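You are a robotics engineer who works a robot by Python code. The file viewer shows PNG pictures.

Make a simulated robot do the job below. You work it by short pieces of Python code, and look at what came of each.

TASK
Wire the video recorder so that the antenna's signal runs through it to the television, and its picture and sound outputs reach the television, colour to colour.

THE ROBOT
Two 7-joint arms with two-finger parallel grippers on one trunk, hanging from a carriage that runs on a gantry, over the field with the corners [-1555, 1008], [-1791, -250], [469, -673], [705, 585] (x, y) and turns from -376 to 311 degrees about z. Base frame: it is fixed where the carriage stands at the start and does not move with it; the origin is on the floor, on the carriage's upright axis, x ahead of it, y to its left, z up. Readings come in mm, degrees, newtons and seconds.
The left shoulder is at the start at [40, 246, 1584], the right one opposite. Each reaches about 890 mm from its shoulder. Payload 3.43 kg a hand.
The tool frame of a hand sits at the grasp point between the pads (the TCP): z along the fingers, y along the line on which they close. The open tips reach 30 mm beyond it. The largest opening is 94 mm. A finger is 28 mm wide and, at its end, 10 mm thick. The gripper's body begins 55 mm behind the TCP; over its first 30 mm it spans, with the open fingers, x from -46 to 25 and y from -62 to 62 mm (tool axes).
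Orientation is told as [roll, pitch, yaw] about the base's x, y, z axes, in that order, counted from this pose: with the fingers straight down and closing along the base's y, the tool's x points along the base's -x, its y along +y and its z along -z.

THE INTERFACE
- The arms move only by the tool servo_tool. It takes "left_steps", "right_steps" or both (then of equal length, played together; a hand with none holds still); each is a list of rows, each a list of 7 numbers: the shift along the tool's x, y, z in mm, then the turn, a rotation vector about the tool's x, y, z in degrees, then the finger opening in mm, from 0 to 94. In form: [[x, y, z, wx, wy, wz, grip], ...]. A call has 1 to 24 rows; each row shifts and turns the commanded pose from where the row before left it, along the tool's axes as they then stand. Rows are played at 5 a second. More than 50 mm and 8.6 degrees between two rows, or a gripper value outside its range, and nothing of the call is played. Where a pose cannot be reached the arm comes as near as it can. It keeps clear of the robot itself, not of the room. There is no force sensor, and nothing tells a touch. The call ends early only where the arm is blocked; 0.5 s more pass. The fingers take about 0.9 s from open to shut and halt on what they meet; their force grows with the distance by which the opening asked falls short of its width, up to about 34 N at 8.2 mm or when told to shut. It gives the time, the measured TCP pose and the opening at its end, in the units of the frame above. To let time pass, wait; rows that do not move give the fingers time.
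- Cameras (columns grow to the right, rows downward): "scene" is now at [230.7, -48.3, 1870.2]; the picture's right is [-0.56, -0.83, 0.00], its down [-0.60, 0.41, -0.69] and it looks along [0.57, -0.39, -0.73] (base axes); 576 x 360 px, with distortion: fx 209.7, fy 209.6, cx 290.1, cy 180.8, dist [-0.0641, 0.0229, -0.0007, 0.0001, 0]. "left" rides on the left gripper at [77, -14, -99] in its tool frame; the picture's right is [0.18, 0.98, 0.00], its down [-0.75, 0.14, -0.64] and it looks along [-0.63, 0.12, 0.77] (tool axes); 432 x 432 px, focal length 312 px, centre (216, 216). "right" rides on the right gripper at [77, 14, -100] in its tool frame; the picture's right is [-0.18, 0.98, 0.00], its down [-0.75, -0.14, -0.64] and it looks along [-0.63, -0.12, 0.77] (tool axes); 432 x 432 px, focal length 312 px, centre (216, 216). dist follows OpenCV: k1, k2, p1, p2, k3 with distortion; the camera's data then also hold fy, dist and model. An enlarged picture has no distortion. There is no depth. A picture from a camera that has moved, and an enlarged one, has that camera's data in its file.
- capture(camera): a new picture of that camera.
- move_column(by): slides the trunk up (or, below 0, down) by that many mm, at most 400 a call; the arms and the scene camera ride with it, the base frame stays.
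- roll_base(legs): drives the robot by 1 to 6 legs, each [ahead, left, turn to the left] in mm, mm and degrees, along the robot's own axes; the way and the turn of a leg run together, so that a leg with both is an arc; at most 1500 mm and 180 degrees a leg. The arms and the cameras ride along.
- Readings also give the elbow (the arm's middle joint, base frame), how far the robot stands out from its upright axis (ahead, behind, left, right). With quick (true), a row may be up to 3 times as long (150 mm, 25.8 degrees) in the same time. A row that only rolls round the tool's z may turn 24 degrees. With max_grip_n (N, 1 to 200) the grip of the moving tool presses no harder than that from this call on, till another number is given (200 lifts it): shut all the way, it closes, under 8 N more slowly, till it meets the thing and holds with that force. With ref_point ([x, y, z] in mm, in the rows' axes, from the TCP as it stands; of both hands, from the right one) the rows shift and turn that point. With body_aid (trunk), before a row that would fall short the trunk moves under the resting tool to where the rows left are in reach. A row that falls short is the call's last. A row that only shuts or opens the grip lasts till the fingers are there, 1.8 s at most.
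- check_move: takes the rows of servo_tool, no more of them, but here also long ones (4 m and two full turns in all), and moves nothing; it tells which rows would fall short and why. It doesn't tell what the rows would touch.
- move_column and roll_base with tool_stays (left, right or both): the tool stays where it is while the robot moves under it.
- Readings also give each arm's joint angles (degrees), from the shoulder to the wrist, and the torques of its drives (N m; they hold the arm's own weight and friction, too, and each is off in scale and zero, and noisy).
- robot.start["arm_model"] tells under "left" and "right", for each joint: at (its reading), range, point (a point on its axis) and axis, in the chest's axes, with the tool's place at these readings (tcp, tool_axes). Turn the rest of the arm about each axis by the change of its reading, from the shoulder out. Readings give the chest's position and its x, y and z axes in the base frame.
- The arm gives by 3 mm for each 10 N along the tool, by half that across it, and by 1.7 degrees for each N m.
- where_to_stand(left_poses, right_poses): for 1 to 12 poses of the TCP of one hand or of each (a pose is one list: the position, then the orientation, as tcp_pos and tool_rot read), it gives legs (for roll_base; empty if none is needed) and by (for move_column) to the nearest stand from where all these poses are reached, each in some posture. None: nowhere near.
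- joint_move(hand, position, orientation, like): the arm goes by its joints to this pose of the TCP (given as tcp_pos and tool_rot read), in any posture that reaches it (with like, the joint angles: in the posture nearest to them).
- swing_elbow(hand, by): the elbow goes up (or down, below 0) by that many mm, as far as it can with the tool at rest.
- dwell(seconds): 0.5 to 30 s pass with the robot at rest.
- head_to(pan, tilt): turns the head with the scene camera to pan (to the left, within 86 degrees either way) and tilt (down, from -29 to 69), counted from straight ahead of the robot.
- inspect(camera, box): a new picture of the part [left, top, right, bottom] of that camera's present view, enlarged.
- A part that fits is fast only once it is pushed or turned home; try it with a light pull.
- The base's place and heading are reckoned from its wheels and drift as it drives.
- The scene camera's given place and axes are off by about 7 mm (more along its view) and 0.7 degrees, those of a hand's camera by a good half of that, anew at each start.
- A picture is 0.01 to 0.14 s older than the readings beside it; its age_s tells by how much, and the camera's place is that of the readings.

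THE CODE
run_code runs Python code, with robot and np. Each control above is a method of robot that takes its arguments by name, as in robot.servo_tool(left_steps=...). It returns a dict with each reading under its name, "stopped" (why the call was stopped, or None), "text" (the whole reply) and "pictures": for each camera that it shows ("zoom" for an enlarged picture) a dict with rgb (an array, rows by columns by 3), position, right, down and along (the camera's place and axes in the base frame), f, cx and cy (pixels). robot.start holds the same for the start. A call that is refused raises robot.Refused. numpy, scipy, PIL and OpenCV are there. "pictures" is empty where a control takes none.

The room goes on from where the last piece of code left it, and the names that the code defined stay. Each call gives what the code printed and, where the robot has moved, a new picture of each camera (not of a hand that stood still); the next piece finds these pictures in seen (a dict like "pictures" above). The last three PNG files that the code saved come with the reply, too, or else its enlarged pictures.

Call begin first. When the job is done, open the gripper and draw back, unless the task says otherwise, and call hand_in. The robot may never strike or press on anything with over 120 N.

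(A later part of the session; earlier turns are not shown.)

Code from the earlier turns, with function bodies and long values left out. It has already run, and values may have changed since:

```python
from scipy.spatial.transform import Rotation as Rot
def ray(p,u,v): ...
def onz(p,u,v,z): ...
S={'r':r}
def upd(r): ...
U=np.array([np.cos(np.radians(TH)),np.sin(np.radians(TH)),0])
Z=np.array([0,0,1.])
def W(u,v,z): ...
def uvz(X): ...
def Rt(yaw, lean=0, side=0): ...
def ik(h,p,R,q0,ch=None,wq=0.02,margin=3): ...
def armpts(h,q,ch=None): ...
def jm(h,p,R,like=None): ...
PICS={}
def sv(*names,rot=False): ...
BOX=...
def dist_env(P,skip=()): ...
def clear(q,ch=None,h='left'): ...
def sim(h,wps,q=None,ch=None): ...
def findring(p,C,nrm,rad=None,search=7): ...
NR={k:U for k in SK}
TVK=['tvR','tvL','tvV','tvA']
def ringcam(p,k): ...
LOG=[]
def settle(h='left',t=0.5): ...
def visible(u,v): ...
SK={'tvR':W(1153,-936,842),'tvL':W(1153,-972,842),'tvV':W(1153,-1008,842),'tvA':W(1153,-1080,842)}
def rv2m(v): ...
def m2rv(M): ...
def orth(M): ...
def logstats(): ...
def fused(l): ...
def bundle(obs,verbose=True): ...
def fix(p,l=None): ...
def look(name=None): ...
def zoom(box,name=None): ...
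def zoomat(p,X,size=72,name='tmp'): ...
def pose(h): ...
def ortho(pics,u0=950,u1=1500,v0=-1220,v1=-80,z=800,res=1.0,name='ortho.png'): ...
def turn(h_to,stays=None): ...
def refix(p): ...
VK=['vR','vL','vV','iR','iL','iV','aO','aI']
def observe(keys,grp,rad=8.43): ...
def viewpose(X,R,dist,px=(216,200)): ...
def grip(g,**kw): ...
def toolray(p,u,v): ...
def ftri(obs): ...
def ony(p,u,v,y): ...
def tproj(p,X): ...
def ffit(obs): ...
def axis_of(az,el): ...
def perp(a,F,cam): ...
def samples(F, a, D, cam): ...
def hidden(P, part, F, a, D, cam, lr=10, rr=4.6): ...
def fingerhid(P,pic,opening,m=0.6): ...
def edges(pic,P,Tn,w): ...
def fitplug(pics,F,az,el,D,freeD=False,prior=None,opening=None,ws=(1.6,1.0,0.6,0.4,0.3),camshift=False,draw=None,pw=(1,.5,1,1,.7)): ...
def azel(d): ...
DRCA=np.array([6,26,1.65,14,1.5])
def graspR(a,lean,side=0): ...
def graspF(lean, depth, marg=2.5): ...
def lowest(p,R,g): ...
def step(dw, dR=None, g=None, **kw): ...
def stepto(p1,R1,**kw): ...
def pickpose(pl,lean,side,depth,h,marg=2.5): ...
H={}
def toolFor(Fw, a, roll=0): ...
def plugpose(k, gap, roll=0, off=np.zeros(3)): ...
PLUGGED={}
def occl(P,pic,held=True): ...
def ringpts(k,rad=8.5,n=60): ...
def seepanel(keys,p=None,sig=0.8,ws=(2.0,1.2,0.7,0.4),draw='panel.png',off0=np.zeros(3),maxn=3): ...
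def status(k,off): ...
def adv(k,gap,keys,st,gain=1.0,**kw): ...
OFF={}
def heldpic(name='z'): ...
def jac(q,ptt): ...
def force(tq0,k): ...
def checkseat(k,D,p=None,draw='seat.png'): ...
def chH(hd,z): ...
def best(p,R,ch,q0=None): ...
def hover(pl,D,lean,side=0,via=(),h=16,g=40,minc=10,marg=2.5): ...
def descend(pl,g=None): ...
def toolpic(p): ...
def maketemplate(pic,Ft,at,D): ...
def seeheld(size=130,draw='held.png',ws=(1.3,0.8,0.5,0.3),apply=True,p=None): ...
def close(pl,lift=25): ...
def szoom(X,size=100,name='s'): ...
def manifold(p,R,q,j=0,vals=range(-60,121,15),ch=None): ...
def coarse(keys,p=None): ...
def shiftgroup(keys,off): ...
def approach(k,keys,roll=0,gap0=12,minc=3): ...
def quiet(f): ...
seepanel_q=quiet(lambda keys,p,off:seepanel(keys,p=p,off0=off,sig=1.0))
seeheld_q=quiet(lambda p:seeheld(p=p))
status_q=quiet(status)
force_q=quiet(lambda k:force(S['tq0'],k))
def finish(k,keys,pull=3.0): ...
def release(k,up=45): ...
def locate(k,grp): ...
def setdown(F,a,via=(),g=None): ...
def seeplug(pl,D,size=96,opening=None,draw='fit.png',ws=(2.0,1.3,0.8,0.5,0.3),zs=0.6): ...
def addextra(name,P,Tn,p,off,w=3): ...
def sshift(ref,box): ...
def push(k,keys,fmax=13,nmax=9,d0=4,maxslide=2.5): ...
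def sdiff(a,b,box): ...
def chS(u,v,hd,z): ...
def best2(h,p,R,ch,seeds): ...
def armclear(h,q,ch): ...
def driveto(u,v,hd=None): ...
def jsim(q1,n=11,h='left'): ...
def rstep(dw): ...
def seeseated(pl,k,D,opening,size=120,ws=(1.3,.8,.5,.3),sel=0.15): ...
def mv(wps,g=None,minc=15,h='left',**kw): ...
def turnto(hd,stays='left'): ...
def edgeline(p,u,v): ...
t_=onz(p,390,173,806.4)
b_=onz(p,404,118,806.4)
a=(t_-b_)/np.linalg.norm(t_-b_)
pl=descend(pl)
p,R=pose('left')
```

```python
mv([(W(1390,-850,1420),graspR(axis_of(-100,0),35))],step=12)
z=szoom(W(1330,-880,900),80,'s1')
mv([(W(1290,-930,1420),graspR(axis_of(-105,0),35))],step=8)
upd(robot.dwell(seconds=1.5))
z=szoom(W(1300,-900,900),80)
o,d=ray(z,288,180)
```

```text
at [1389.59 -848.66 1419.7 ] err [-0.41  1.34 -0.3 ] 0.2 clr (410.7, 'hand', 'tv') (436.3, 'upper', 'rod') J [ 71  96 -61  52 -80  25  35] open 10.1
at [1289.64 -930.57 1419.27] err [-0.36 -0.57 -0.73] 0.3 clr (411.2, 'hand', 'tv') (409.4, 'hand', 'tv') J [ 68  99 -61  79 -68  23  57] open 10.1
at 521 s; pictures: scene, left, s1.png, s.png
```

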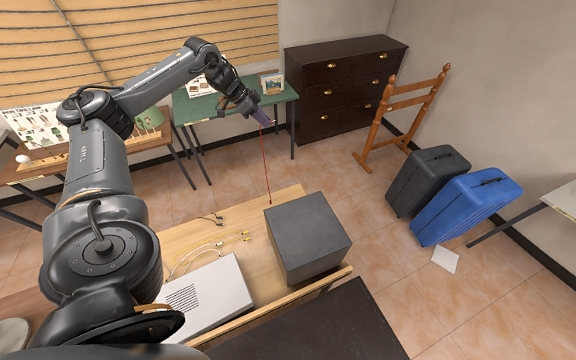

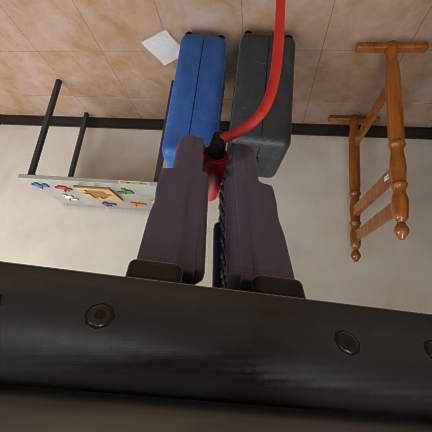

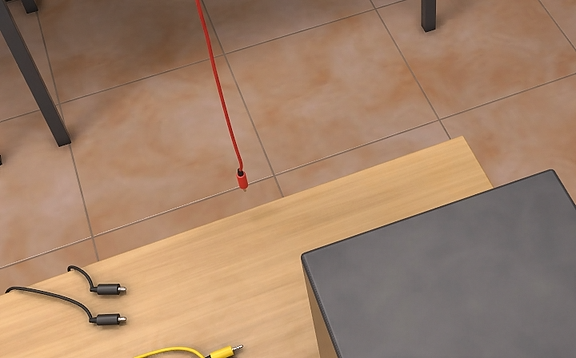

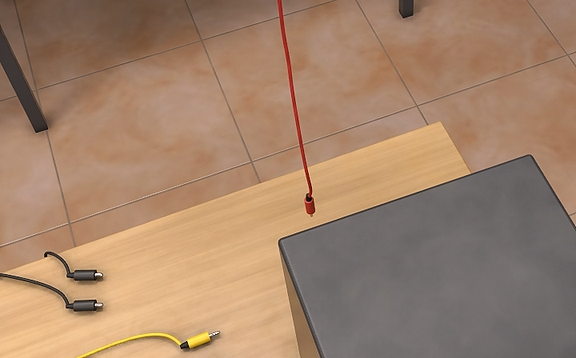

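```python
Rr=graspR(axis_of(-110,0),30)
mv([(W(1235,-1000,1415),Rr),(W(1235,-1000,1365),Rr),(W(1260,-940,1320),graspR(axis_of(-115,0),25))],step=8,ang=3)
z=szoom(W(1300,-900,900),80,'s1')
r=upd(robot.move_column(by=-120))
mv([(W(1290,-830,1150),graspR(axis_of(-135,0),15))],step=10,ang=3)
z=szoom(W(1300,-850,900),100)
```

```text
at [1258.91 -940.45 1319.53] err [-1.09 -0.45 -0.47] 0.1 clr (317.8, 'hand', 'tv') (317.2, 'hand', 'tv') J [ 55  92 -61  78 -66  19  50] open 10.1
at [1290.15 -830.18 1149.17] err [ 0.15 -0.18 -0.83] 0.4 clr (190.4, 'hand', 'tv') (189.9, 'hand', 'tv') J [ 41  98 -62  76 -66  25  24] open 10.1
at 534 s; pictures: scene, right, left, s1.png, s.png
```

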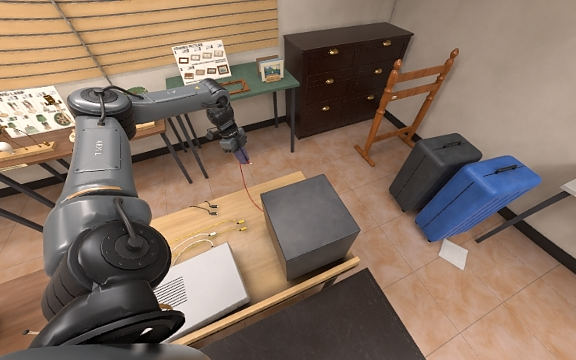

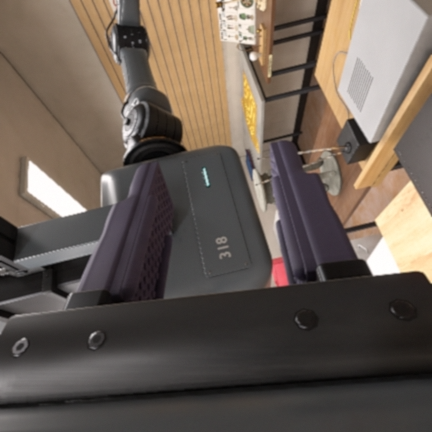

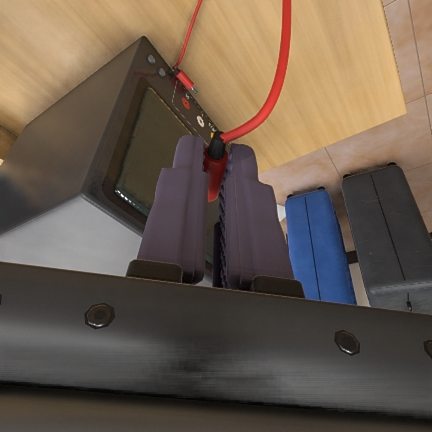

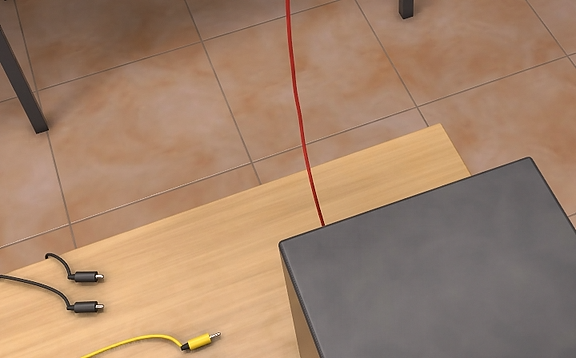

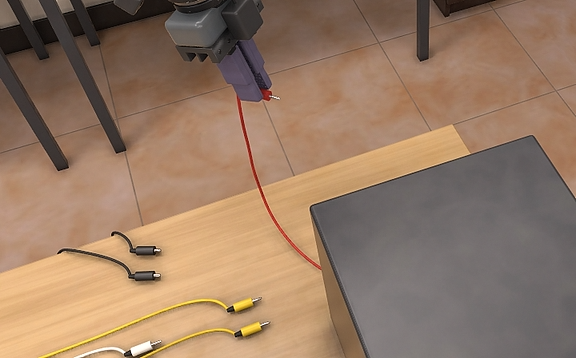

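```python
def findred(p,lo=(1130,-1150),hi=(1420,-700)):
    im=p['rgb'].astype(int);m=((im[...,0]>im[...,1]*1.9)&(im[...,0]>70)).astype(np.uint8)
    return m
p=look();print(uvz(onz(p,176,70,806)),uvz(onz(p,197,90,806)))
mv([(W(1390,-900,1215),graspR(axis_of(-165,0),0))],step=12,ang=3)
p=look('r1');z=szoom(W(1300,-900,900),90)
```

```text
[1152.99 -904.56  806.  ] [1159.13 -944.83  806.  ]
at [1388.91 -900.33 1214.77] err [-1.09 -0.33 -0.23] 0.3 clr (238.8, 'hand', 'tv') (292.3, 'hand', 'tv') J [-51 125 -15  52 -32  56  18] open 10.1
at 540 s; pictures: scene, left, s.png
```

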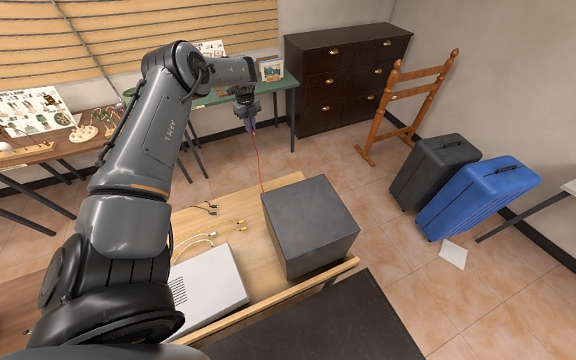

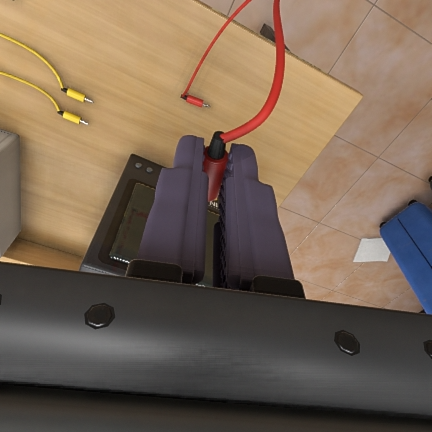

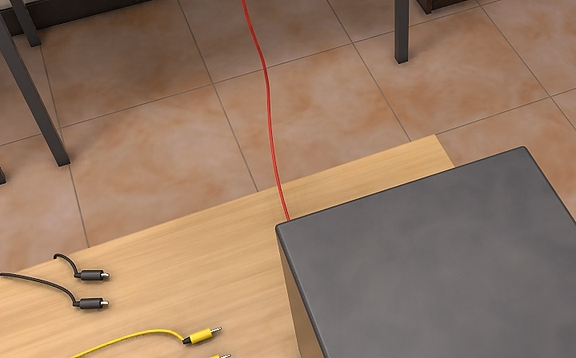

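```python
print(uvz(onz(PICS['r1'],184,97,806)),uvz(onz(PICS['r1'],209,105,806)))
p1,R1=plugpose('vR',45)
wps=[(W(1370,-720,1150),graspR(axis_of(-165,0),5)),(W(1300,-630,1040),graspR(axis_of(-170,0),10))]
mv(wps,step=12,ang=3)
```

```text
[1281.36 -895.2   806.  ] [1287.02 -936.37  806.  ]
at [1299.76 -630.95 1042.27] err [-0.24 -0.95  2.27] 0.2 clr (216.4, 'hand', 'tv') (216.4, 'hand', 'tv') J [ -1 108 -76  84 -13  34   4] open 10.1
at 547 s; pictures: scene, left
```

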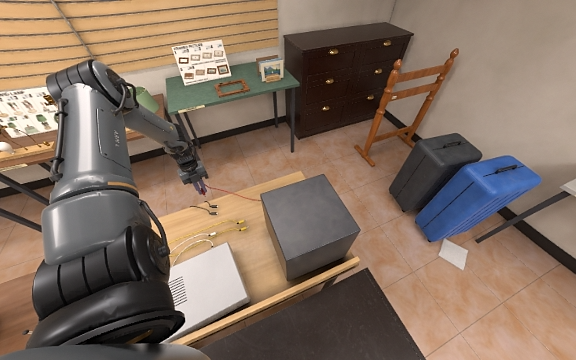

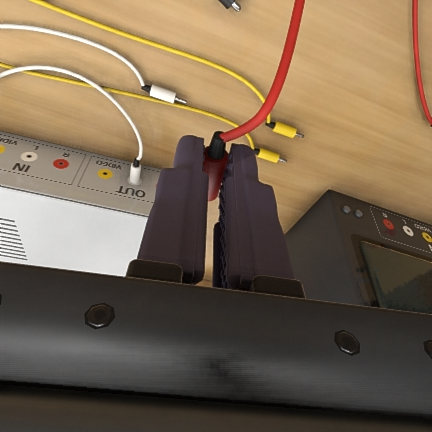

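```python
def register(keys,group,p=None,rot=True):
    p=look() if p is None else p;A=[];B=[]
    for k in keys:
        P,_=ringpts(k)
        if k in PLUGGED or occl(P,p).mean()>0.05:continue
        zp=zoomat(p,SK[k],90);f=findring(zp,SK[k],NR[k],8.5,search=8)
        if f['ok']>0.8 and f['rms']<0.1:
            o=zp['position'];d=f['X']-o;X=o+d*(SK[k][2]-o[2])/d[2];A.append(SK[k]);B.append(X);print(k,uvz(X-SK[k]),'r %.2f'%(f['r']*np.linalg.norm(X-o)/np.linalg.norm(d)))
    if not A: print('none seen');return
    A,B=np.array(A),np.array(B);ca,cb=A.mean(0),B.mean(0);th=0
    if rot and len(A)>1: th=np.arctan2(np.cross(A-ca,B-cb)[:,2].sum(),((A-ca)*(B-cb)).sum())
    Rz=Rot.from_rotvec([0,0,th]).as_matrix();print('shift',uvz(cb-ca),'turn %.2f'%np.degrees(th))
    for k in group: SK[k]=cb+Rz@(SK[k]-ca);NR[k]=Rz@NR[k];OFF[k]=np.zeros(3)
r=upd(robot.move_column(by=-100))
mv([(p1+25*U+25*Z,R1)],step=12)
register(['vV','iR','iL','iV'],VK)
z=szoom(W(1280,-800,850),100)
```

```text
at [1205.32 -622.71  888.68] err [ 0.66 -1.49 -0.87] 0.3 clr (103.2, 'hand', 'vcr') (102.9, 'hand', 'vcr') J [ -2 104 -77  94 -10  25   1] open 10.1
vV [-1.05  0.08  0.  ] r 8.53
iR [-1.05 -0.07  0.  ] r 8.53
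shift [-1.05  0.01  0.  ] turn 0.02
at 551 s; pictures: scene, right, left, s.png
```

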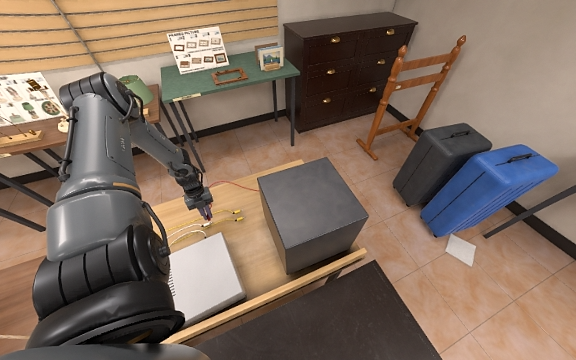

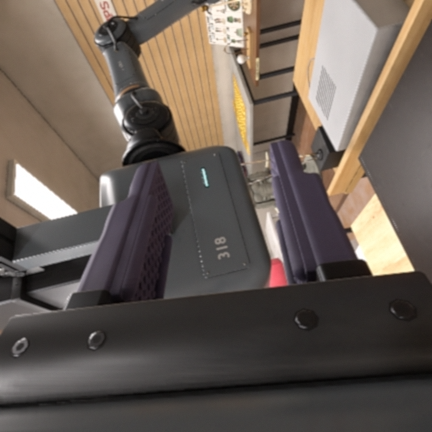

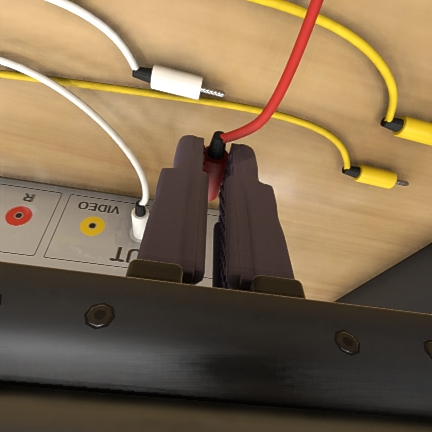

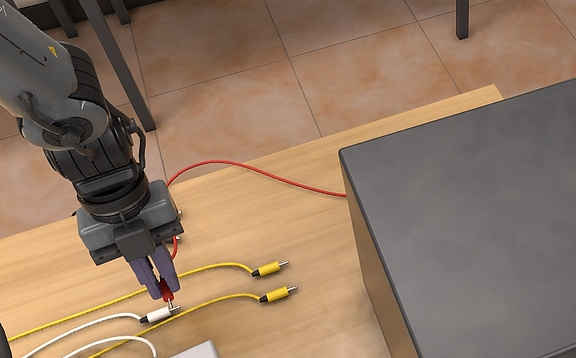

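```python
keys=['vR','vV','iR']
seeheld(p=look())
st=approach('vR',keys)
```

```text
held shift [-0.03  0.63 -0.71 -1.07  0.19] tip [-30.16   0.42  36.28] n 37 inl 0.84 open 10.1
at [1143.6  -622.92  865.12] err [-1.55  0.88  0.48] 0.5 clr (44.2, 'hand', 'vcr') (43.8, 'hand', 'vcr') J [ -2 102 -78 103  -9  14   2] open 10.1
panel [('vR', 14), ('vV', 60)] off [-0.18  0.15 -0.01] inl 0.93 sd [0.11 0.06 0.08]
  tip gap/side/up [11.21  0.19  0.83] axis side/up deg -0.2 0.5
step [-6.39 -0.79 -0.53] [-0.04 -0.45 -0.16]
panel [('vR', 11), ('vV', 60)] off [-0.19  0.55 -0.07] inl 0.94 sd [0.11 0.06 0.09]
  tip gap/side/up [ 4.85 -0.11 -0.91] axis side/up deg -0.1 -0.0
panel [('vR', 7), ('vV', 60)] off [-0.38  0.22  0.35] inl 0.97 sd [0.13 0.08 0.1 ]
  tip gap/side/up [2.09 0.21 0.05] axis side/up deg -0.1 -0.0
  tq [1.66, 18.96, 2.57, -0.44, 0.02, 0.33, 0.0] open 10.1
  held shift [ 0.03  0.7  -0.55 -0.23  0.49] tip [-29.98   0.67  36.9 ] n 37 inl 0.81 open 10.1
at 556 s; pictures: scene, left, panel.png, held.png
```

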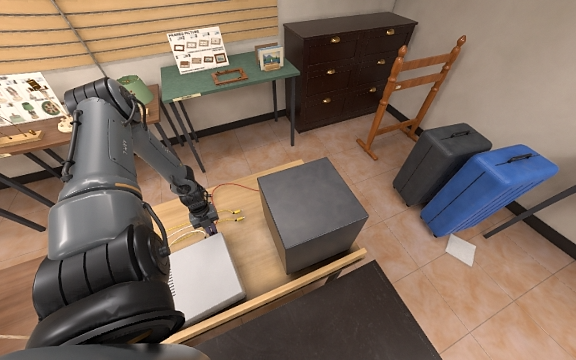

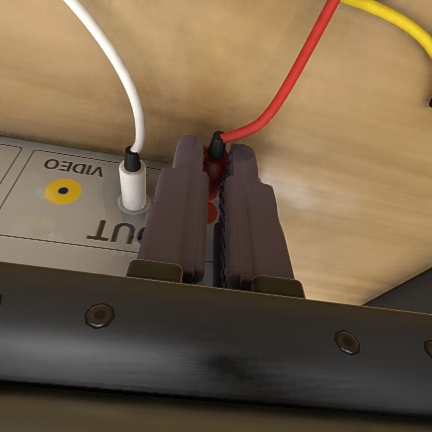

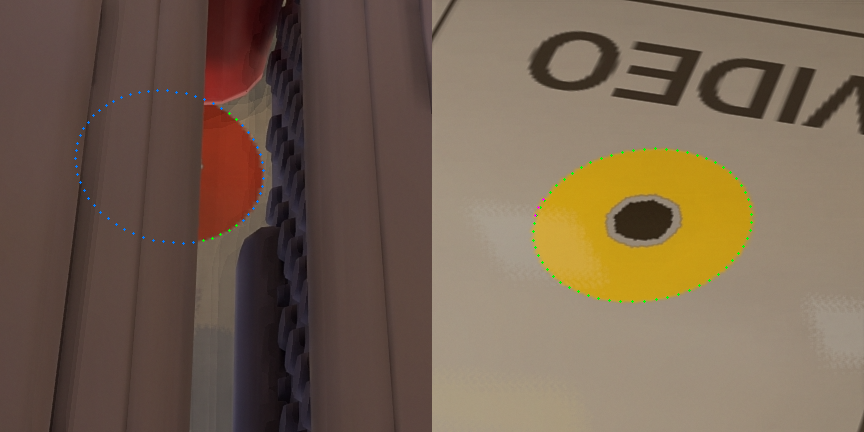

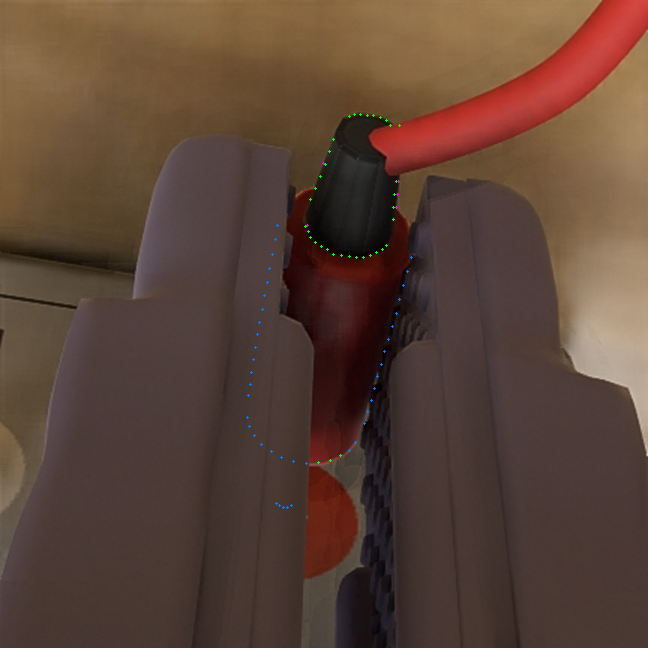

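```python
S['offk']={}
st=push('vR',keys,nmax=10)
```

```text
cmd -1.9 tip [-1.62 -0.52 -0.19] F [-0.3 -0.   0.5] slip [-0.09  0.75 -0.61 -1.1   0.67] off [ 0.32  0.04 -0.61]
cmd -5.9 tip [-4.54 -0.27 -0.63] F [2.4 0.5 1.1] slip [-0.1   0.78 -0.57 -0.68  0.73] off [-0.25  0.19  0.6 ]
cmd -9.9 tip [-8.22  0.08 -0.93] F [3.4 0.6 0.5] slip [-0.12  0.72 -0.65  1.01  0.53] off [0.39 0.19 0.16]
cmd -13.9 tip [-8.36 -0.12 -0.74] F [6.5 1.  1.6] slip [-0.12  0.74 -0.64  1.3   0.66] off [0.21 0.37 1.35]
cmd -17.9 tip [-9.22 -0.01 -0.95] F [11.3  0.9 -0.2] slip [-0.11  0.73 -0.65  1.32  0.61] off [0.26 0.56 0.33]
cmd -21.9 tip [-9.64 -0.1  -0.9 ] F [15.   0.8  0.2] slip [-0.05  0.74 -0.63  1.6   0.66] off [ 0.85 -0.14  0.01]
at 563 s; pictures: scene, left, panel.png, held.png
```

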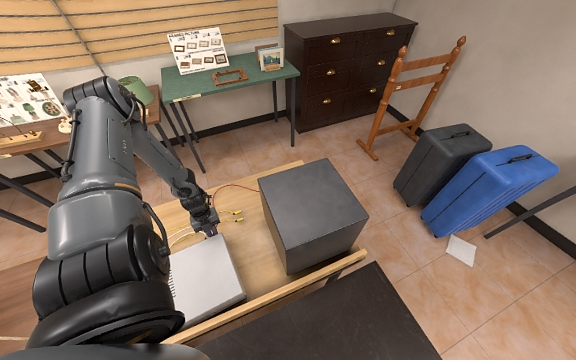

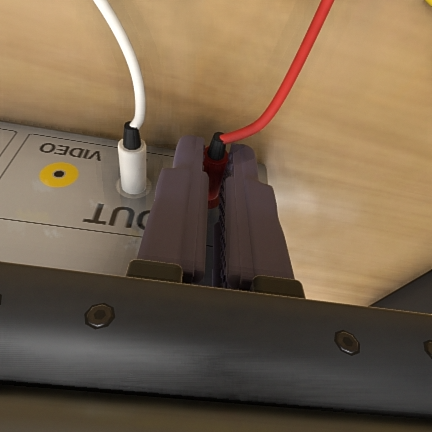

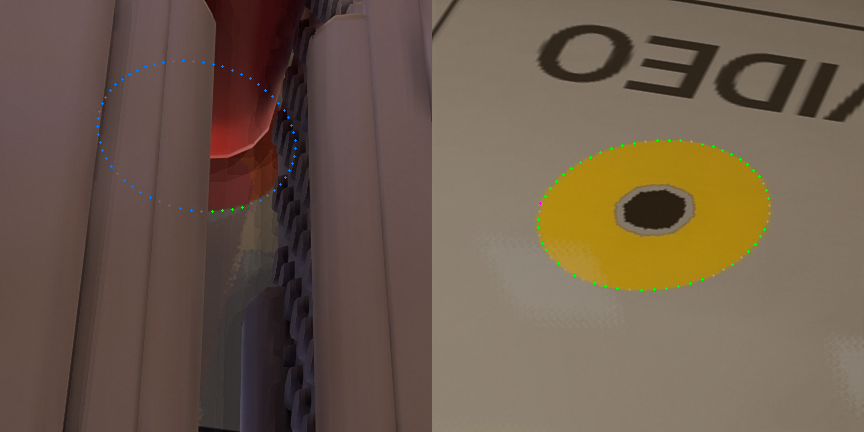

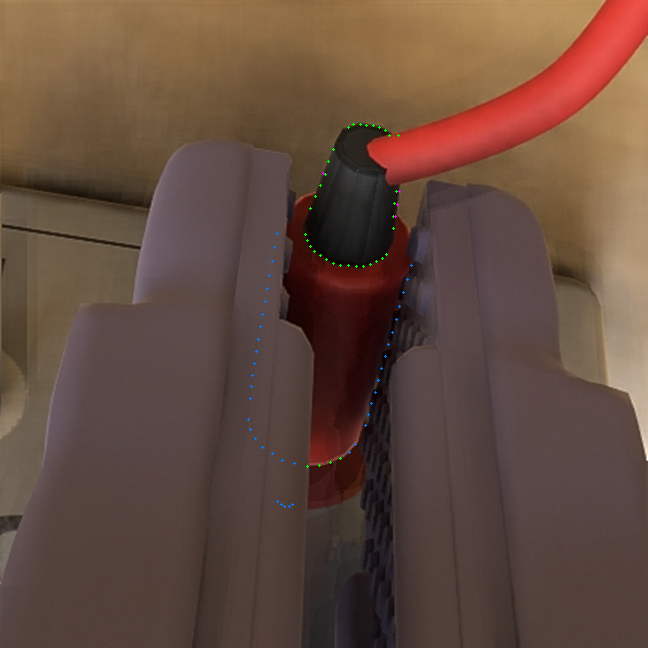

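```python
status('vR',S['off'])
st=push('vR',keys,nmax=2,d0=3,fmax=18);status('vR',S['off'])
```

```text
tip gap/side/up [-9.64 -0.1  -0.9 ] axis side/up deg -0.3 -4.5
cmd -24.9 tip [-11.17   0.25  -1.53] F [16.   2.  -1.2] slip [ 0.2   0.73 -0.46  2.98  0.59] off [-0.44 -0.73  1.16]
cmd -27.9 tip [-12.11   0.65  -1.72] F [16.4  2.8 -0.4] slip [ 0.66  0.69 -0.34  3.34  0.29] off [-1.55 -1.66  1.19]
  tip gap/side/up [-12.11   0.65  -1.72] axis side/up deg -0.0 -6.2
at 565 s; pictures: scene, left, panel.png, held.png
```

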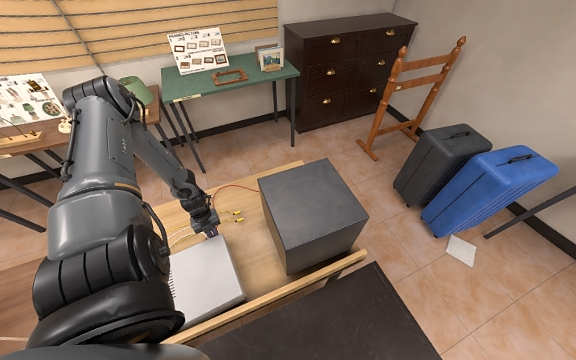

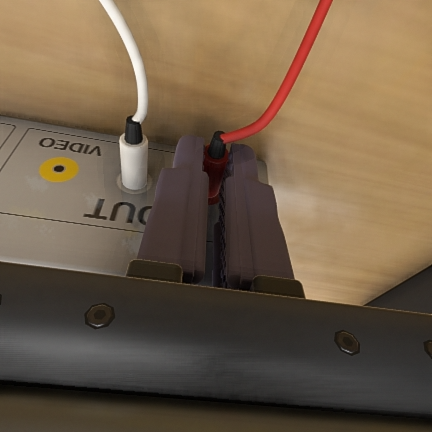

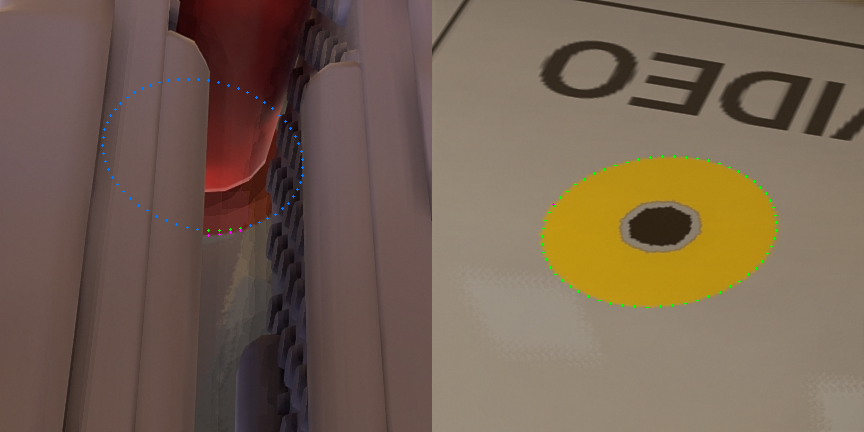

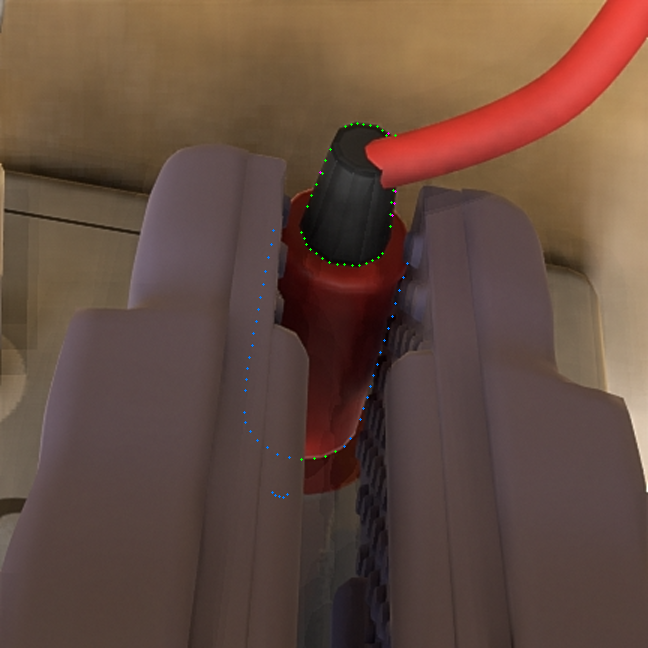

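```python
def meas(k,keys):
    p=look();off=seepanel_q(keys,p,S['off']);seeheld_q(p);st=status_q(k,off);F=force_q(k);S['st']=st;S['off']=off;S['offk']={k:off}
    a=fused(LOG[-1])[1]@H['at'];S['tilt']=np.degrees([a@np.cross(Z,NR[k]),a[2]]);S['F']=F
    print('cmd %.1f'%S['cmd'],'tip',st,'tilt',np.round(S['tilt'],1),'F',np.round(F,1),'slip',H['x'],'off',uvz(off));return st
def level(k,deg,dw=np.zeros(3)):
    # pitch the tool about the socket mouth; deg>0 raises the tip direction
    tp,R=fused(LOG[-1]);c=SK[k]+S['off'];dR=rv2m(deg*np.cross(-NR[k],Z));step(dR@(tp-c)+c-tp+dw,dR)
step(13*NR['vR']);S['cmd']+=13;meas('vR',keys)
level('vR',-S['tilt'][1]);meas('vR',keys)
```

```text
cmd -14.9 tip [-12.14   0.42  -1.59] tilt [-0.3 -2.7] F [ 1.   2.4 -1.5] slip [ 0.71  0.73 -0.15  1.66  0.58] off [-2.33 -1.72  0.94]
cmd -14.9 tip [-11.9    0.38  -1.21] tilt [-0.4  0.4] F [ 1.1  2.3 -0.6] slip [ 0.71  0.72 -0.14  1.18  0.46] off [-2.37 -1.44  1.19]
at 567 s; pictures: scene, left, panel.png, held.png
```

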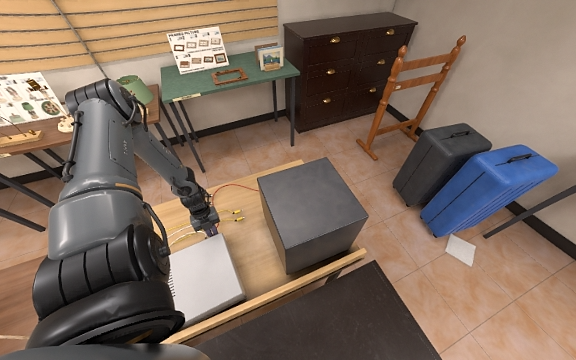

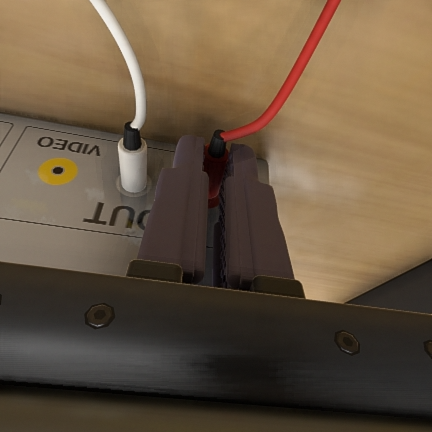

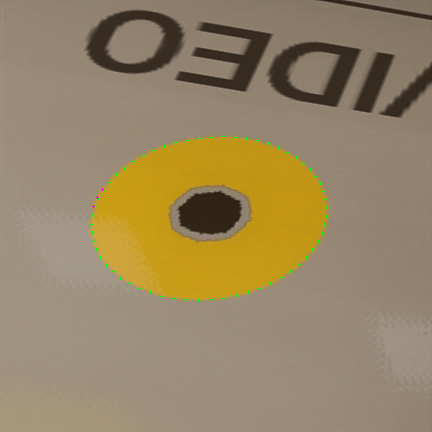

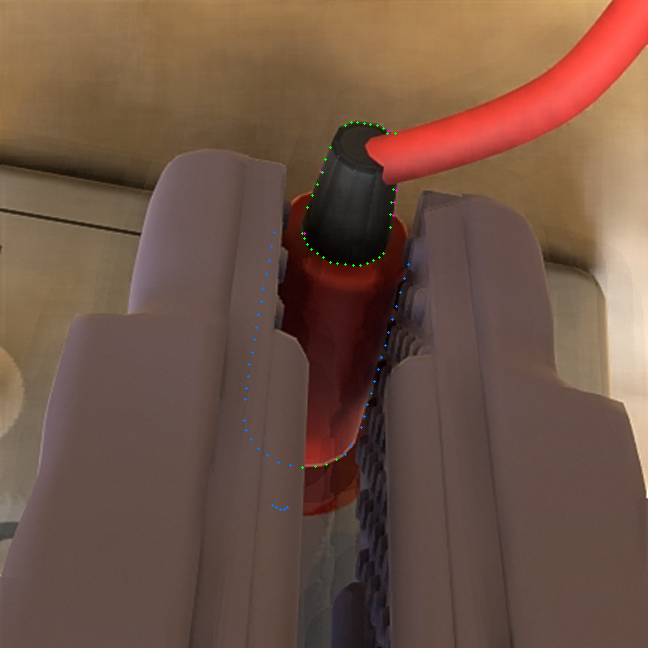

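```python
def push2(k,keys,ds,comp=0.22,fmax=17):
    home=H['D'][3]
    for d in ds:
        g0=S['st'][0]
        level(k,comp*d+np.clip(-0.4*S['tilt'][1],-0.6,0.6),-d*NR[k]-np.clip(0.25*S['F'][1],-1,1)*np.cross(Z,NR[k]));S['cmd']-=d;st=meas(k,keys)
        if (S['F'][0]>10.5 and st[0]<-home+0.4 and st[0]>g0-0.6) or S['F'][0]>fmax or abs(H['x'][3])>6 or abs(H['x'][0])>2.5: break
push2('vR',keys,[4,3,3,3,2])
```

```text
cmd -18.9 tip [-12.24   0.35  -1.38] tilt [-0.6  0.5] F [ 4.8  2.  -0.9] slip [ 0.67  0.76 -0.03  1.11  0.65] off [-1.75 -2.02  0.66]
cmd -21.9 tip [-12.01   0.23  -1.21] tilt [-0.7  0.9] F [8.  1.2 0.6] slip [ 0.68  0.77 -0.04  1.1   0.65] off [-2.02 -1.7   0.64]
cmd -24.9 tip [-16.46   0.34  -1.22] tilt [-0.5  0.7] F [8.2 1.  1.7] slip [ 0.68  0.76 -0.02  1.21  0.51] off [-1.99 -1.62  1.28]
cmd -27.9 tip [-16.69   0.44  -1.3 ] tilt [-0.2  0.6] F [12.5  0.6  2.8] slip [ 0.71  0.74 -0.06  1.27  0.44] off [-1.54 -1.68  1.37]
at 571 s; pictures: scene, left, panel.png, held.png
```

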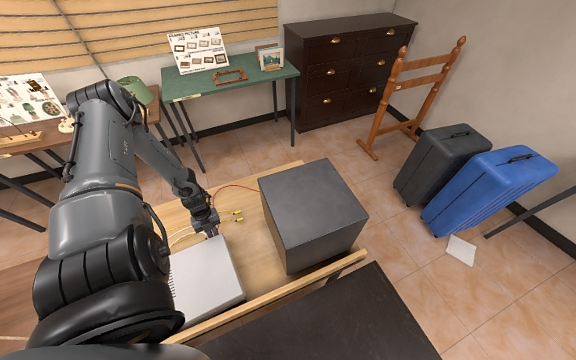

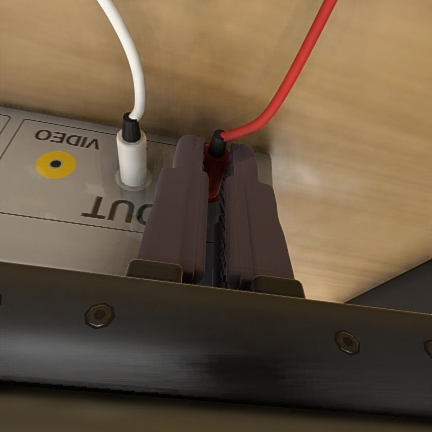

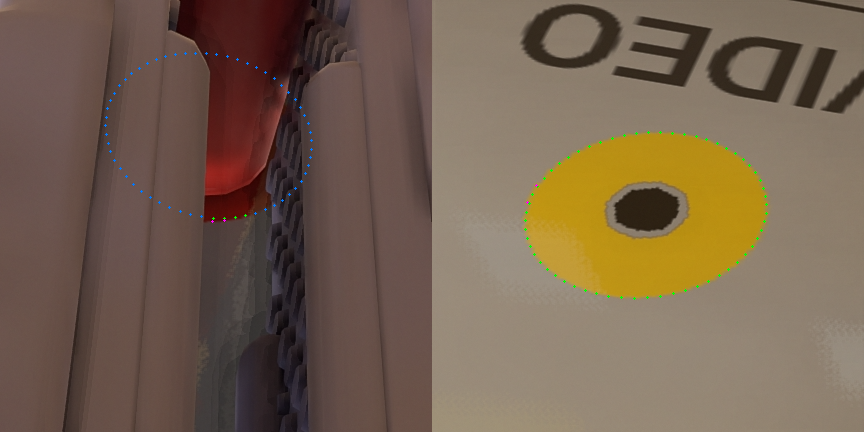

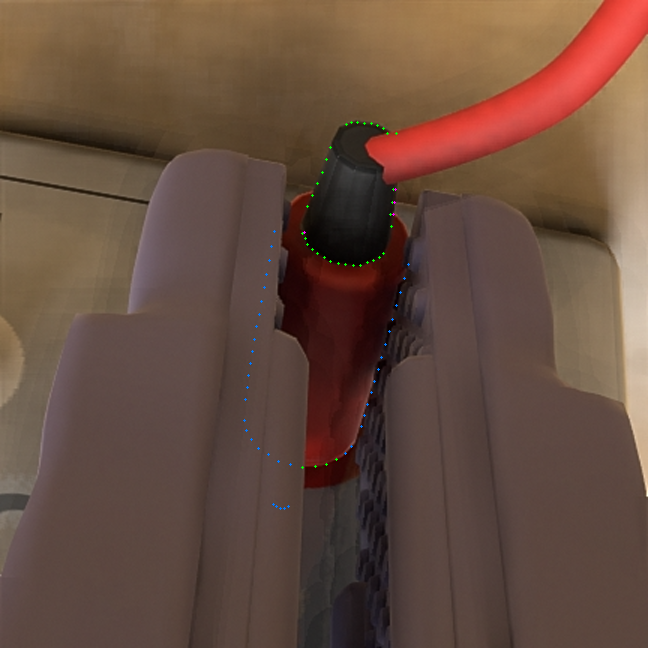

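```python
def finish(k,keys,comp=0.22,pull=2.5):
    g0=S['st'][0];b=0.68*S['F'][0]
    level(k,-comp*b,b*NR[k]);S['cmd']+=b;meas(k,keys)
    d=max(1.5,0.68*(S['F'][0]+3.0));level(k,-comp*d,d*NR[k]);S['cmd']+=d;meas(k,keys)
    ok=S['st'][0]<g0+0.9;d=0.68*(0.8-S['F'][0]);level(k,comp*d,-d*NR[k]);S['cmd']-=d
    return ok
if finish('vR',keys):
    release('vR')
    mv([(W(1190,-610,930),Rt(-178,5))],g=94)
    p=look();zoomat(p,(SK['vL']+SK['vR'])/2+15*NR['vL'],120,'z');sv('z')
    register(['vV','iR','iL'],VK,p)
    if mv([(W(1290,-640,1060),Rt(-178,20))]): look('m1')
    if mv([(W(1310,-900,1060),Rt(-178,18))]): look('m2')
    o=ortho([PICS['m1'],PICS['m2']],u0=1080,u1=1450,v0=-1170,v1=-380,res=0.7,z=804)
```

```text
cmd -19.4 tip [-16.68   0.46  -1.31] tilt [-0.2  0.5] F [-0.5  1.3  1.8] slip [ 0.72  0.75 -0.07  1.3   0.44] off [-1.52 -1.77  1.53]
cmd -17.7 tip [-16.8    0.55  -1.29] tilt [-0.1  0.2] F [-2.3  1.  -0.7] slip [ 0.73  0.73 -0.09  1.24  0.4 ] off [-1.6  -2.06  1.82]
at [1190.91 -608.44  929.02] err [ 0.91  1.56 -0.98] 0.4 clr (101.7, 'hand', 'vcr') (100.7, 'hand', 'vcr') J [ -3 115 -80 115  -6  -6   1] open 93.9
none seen
at [1290.57 -639.97 1057.82] err [ 0.57  0.03 -2.18] 0.3 clr (148.9, 'hand', 'vcr') (182.6, 'hand', 'tv') J [ -1 132 -75 115 -12  -3   4] open 93.9
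at [1309.48 -899.48 1060.09] err [-0.52  0.52  0.09] 0.2 clr (107.2, 'hand', 'tv') (110.7, 'hand', 'tv') J [-36 123 -14  87 -41  12  14] open 93.9
at 582 s; pictures: scene, left, held.png, z.png, ortho.png
```

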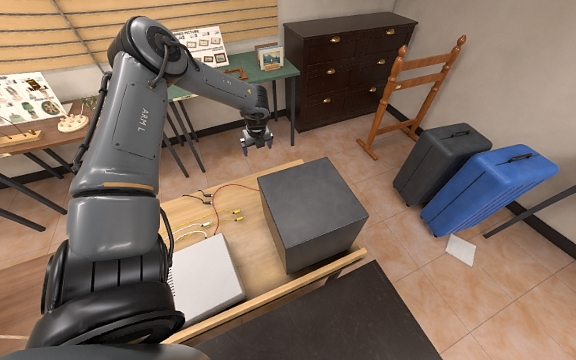

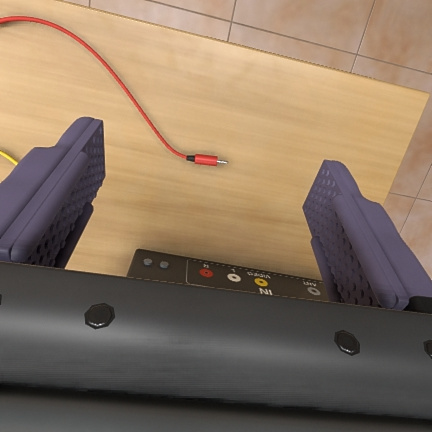

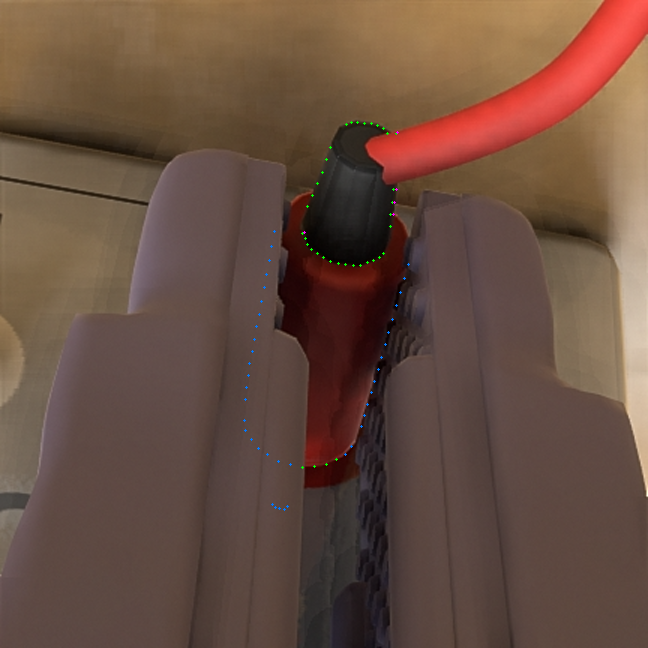

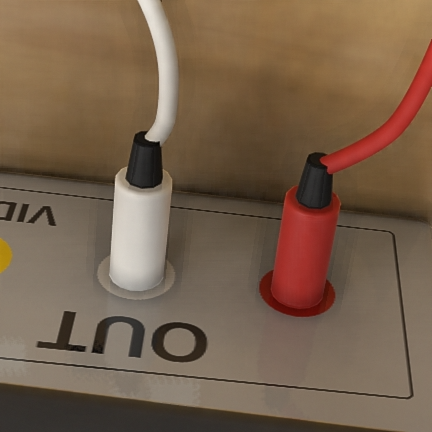

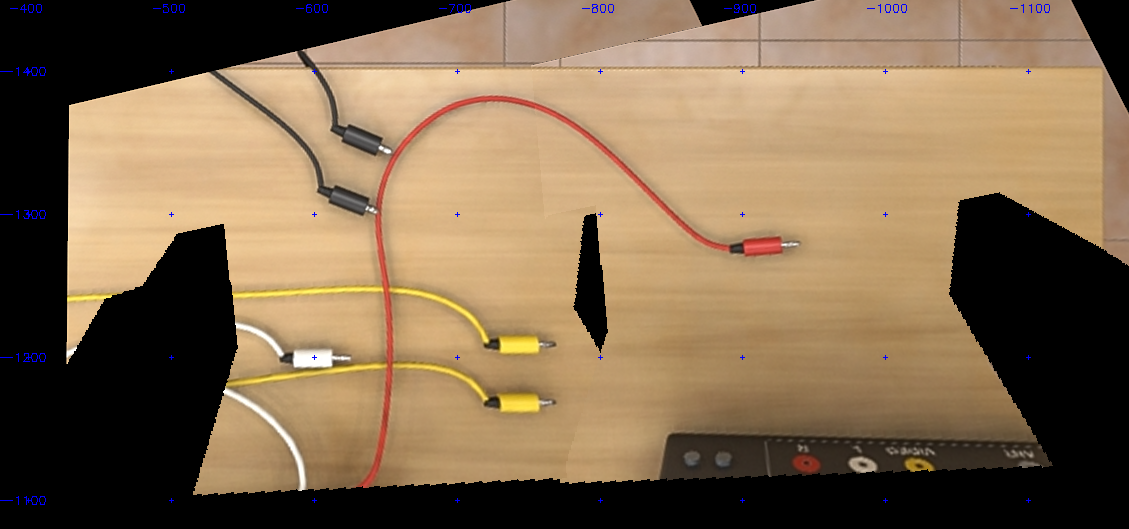

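```python
pl=dict(F=W(1278.5,-927,806.4),a=axis_of(-87,0))
p1,R1=pickpose(pl,26,0,5.4,0,2.0)
def repose(p,R,seed,minc=60):
    q,e=ik('left',p,R,seed);q0=np.array(S['r']['left_joint angles'])
    c=min(clear(q0+(q-q0)*t) for t in np.linspace(0,1,15));print('repose',np.round(q),round(e,1),c)
    if e<1 and c[0]>minc: return jm('left',p,R,q)
    print('NOT MOVED')
r=repose(p1+W(30,30,190),R1,[60,80,-90,70,-55,10,60])
if r: pl=hover(pl,DRCA,26,marg=2.0)
```

```text
repose [ 67. 102. -92.  86. -40.  13.  78.] 0.0 (96.7, 'hand', 'tv')
left jm None [1307.43 -869.38 1023.62] err [ 0.36 -0.15 -0.48] 0.1 J [64.7, 102.0, -90.5, 85.9, -39.4, 13.1, 78.4] t 586.6
clearance at grasp ((62.2, 'wrist', 'tv'), np.float64(0.0), array([  48.22,   78.75, -103.33,   67.21,   -9.33,   12.79,   89.23]))
at [1276.53 -900.22  850.29] err [-0.52 -0.91  0.19] 0.1 clr (63.2, 'hand', 'tv') (63.3, 'wrist', 'tv') J [  53   80 -108   70  -10   12   90] open 40.0
plug [1279.81 -926.46  806.15] az -85.1 el -0.1 n 52 inl 0.98 tool [-5.3   2.65 51.08] [-0.9   0.03  0.44]
at 589 s; pictures: scene, left, fit.png
```

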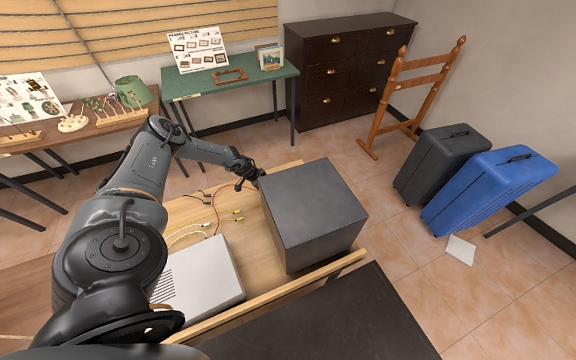

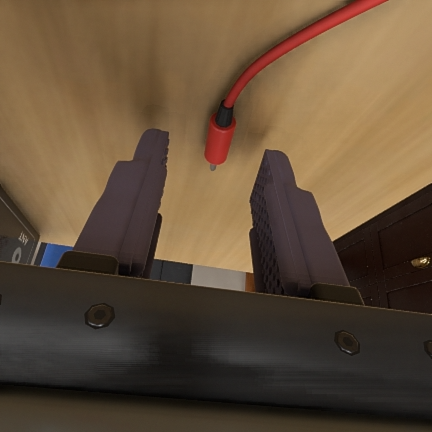

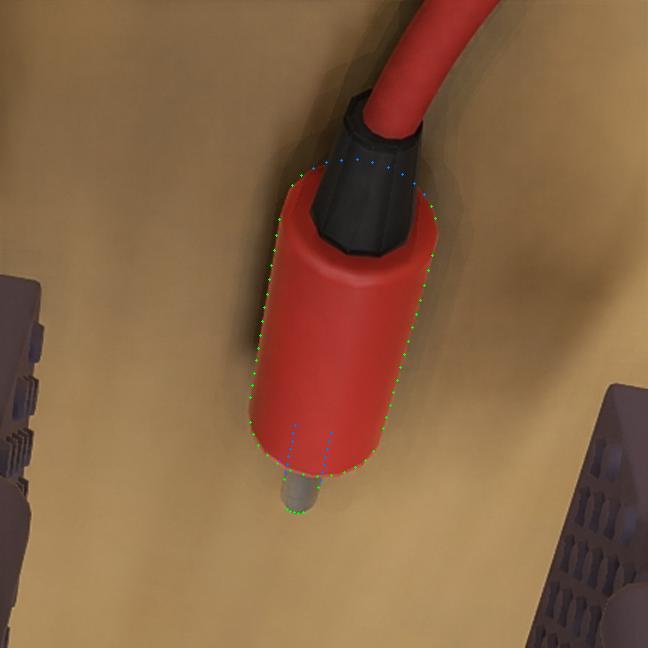

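```python
pl=descend(pl);close(pl,lift=30)
p,R=pose('left');p1,R1=plugpose('tvR',50)
mv([(W(1270,-915,885),graspR(axis_of(-130,0),26)),(p1+15*Z,R1)],step=12,ang=4)
register(['tvV','tvA'],TVK)
```

```text
step [  1.68   0.59 -11.85] [ 0.08 -0.02  1.91]
plug [1280.31 -926.39  806.4 ] az -85.1 el -0.1 n 48 inl 0.98 tool [-11.5    0.44  40.91] [-0.9   0.    0.44]
step [ 0.39 -0.51 -4.03] [-0.   -0.04  0.16]
plug [1280.37 -926.    806.43] az -85.2 el -0.1 n 48 inl 1.00 tool [-12.55   0.35  37.69] [-0.9   0.    0.44]
step [ 0.31 -0.06 -0.65] [0.04 0.01 0.12]
plug [1280.08 -925.62  806.34] az -85.1 el -0.1 n 48 inl 0.98 tool [-12.91   0.3   36.57] [-0.9  -0.01  0.44]
want (array([-12.78,   0.  ,  37.06]), array([-0.9 ,  0.  ,  0.44]))
opening 10.3
  held shift [-0.1   0.01 -0.2  -0.48  0.23] tip [-25.69   0.35  42.29] n 34 inl 0.97 open 10.3
  held shift [-0.04 -0.03 -0.38 -0.56  0.01] tip [-25.65   0.19  42.07] n 34 inl 0.88 open 10.3
at [1236.69 -941.86  877.66] err [ 0.05 -0.83 -0.44] 0.5 clr (66.3, 'hand', 'tv') (70.4, 'wrist', 'tv') J [  70   52 -141   30  -28   68    6] open 9.7
tvA [-0.75 -2.05  0.  ] r 8.68
shift [-0.75 -2.05  0.  ] turn 0.00
at 604 s; pictures: scene, left, fit.png, held.png
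```

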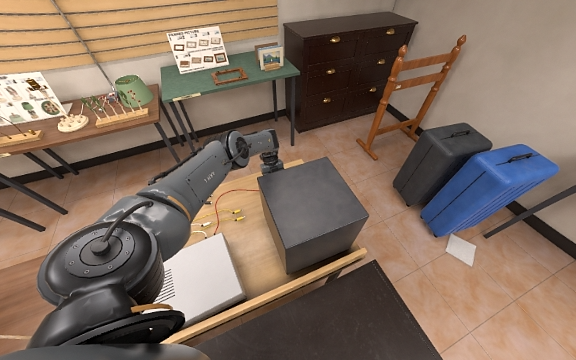

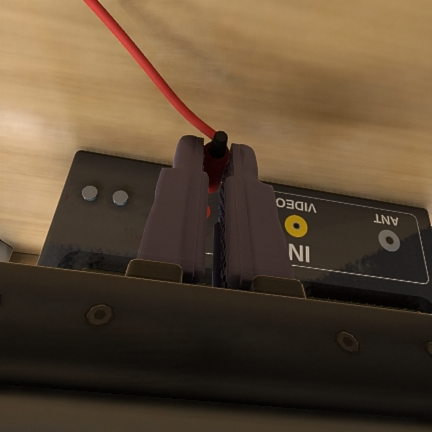

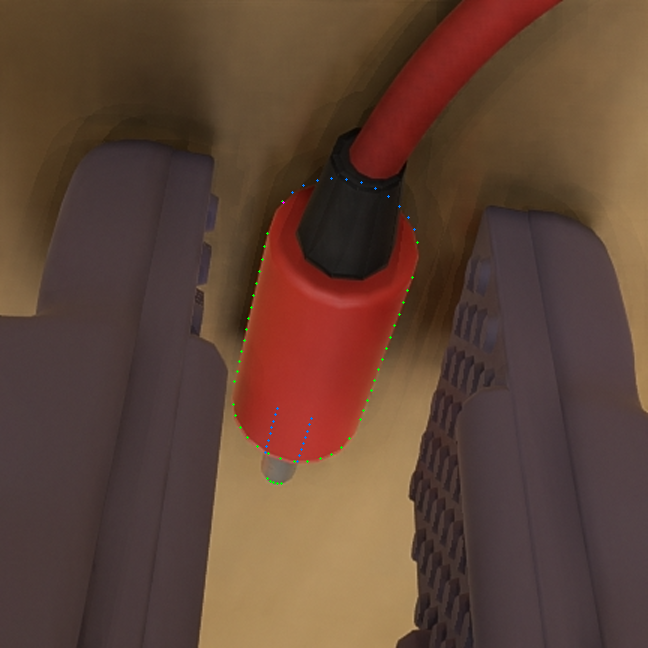

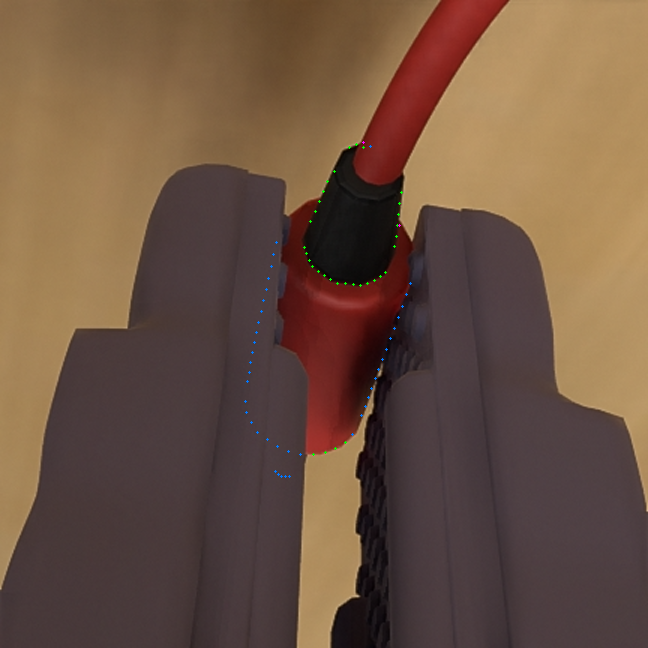

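```python
p=look();seeheld(p=p)
o=seepanel(['tvV','tvR'],p=p,sig=2,ws=(3.5,2,1.2,.7,.4));shiftgroup(TVK,o)
for roll in (0,10,20):
    p1,R1=plugpose('tvR',-14,roll);w,e,q=sim('left',[(p1,R1)]);A=armpts('left',q)
    P=np.r_[np.linspace(A[1],A[2],12),np.linspace(A[2],A[3],5)];print(roll,w,np.round(q),'arm axis to tv',dist_env(P)[0].min().round(1))
```

```text
held shift [-0.    0.   -0.31 -0.97  0.06] tip [-25.71   0.25  41.94] n 35 inl 0.86 open 10.3
panel [('tvV', 42), ('tvR', 13)] off [1.13 0.92 0.15] inl 0.95 sd [0.14 0.03 0.07]
0 (7.1, 'hand', 'tv') [  79.   58. -138.   53.  -32.   50.    7.] arm axis to tv 89.0
10 (7.6, 'hand', 'tv') [  78.   66. -135.   62.  -24.   43.    5.] arm axis to tv 95.0
20 (8.1, 'hand', 'tv') [  75.   72. -132.   67.  -12.   40.    4.] arm axis to tv 95.9
at 604 s; pictures: scene, held.png, panel.png
```

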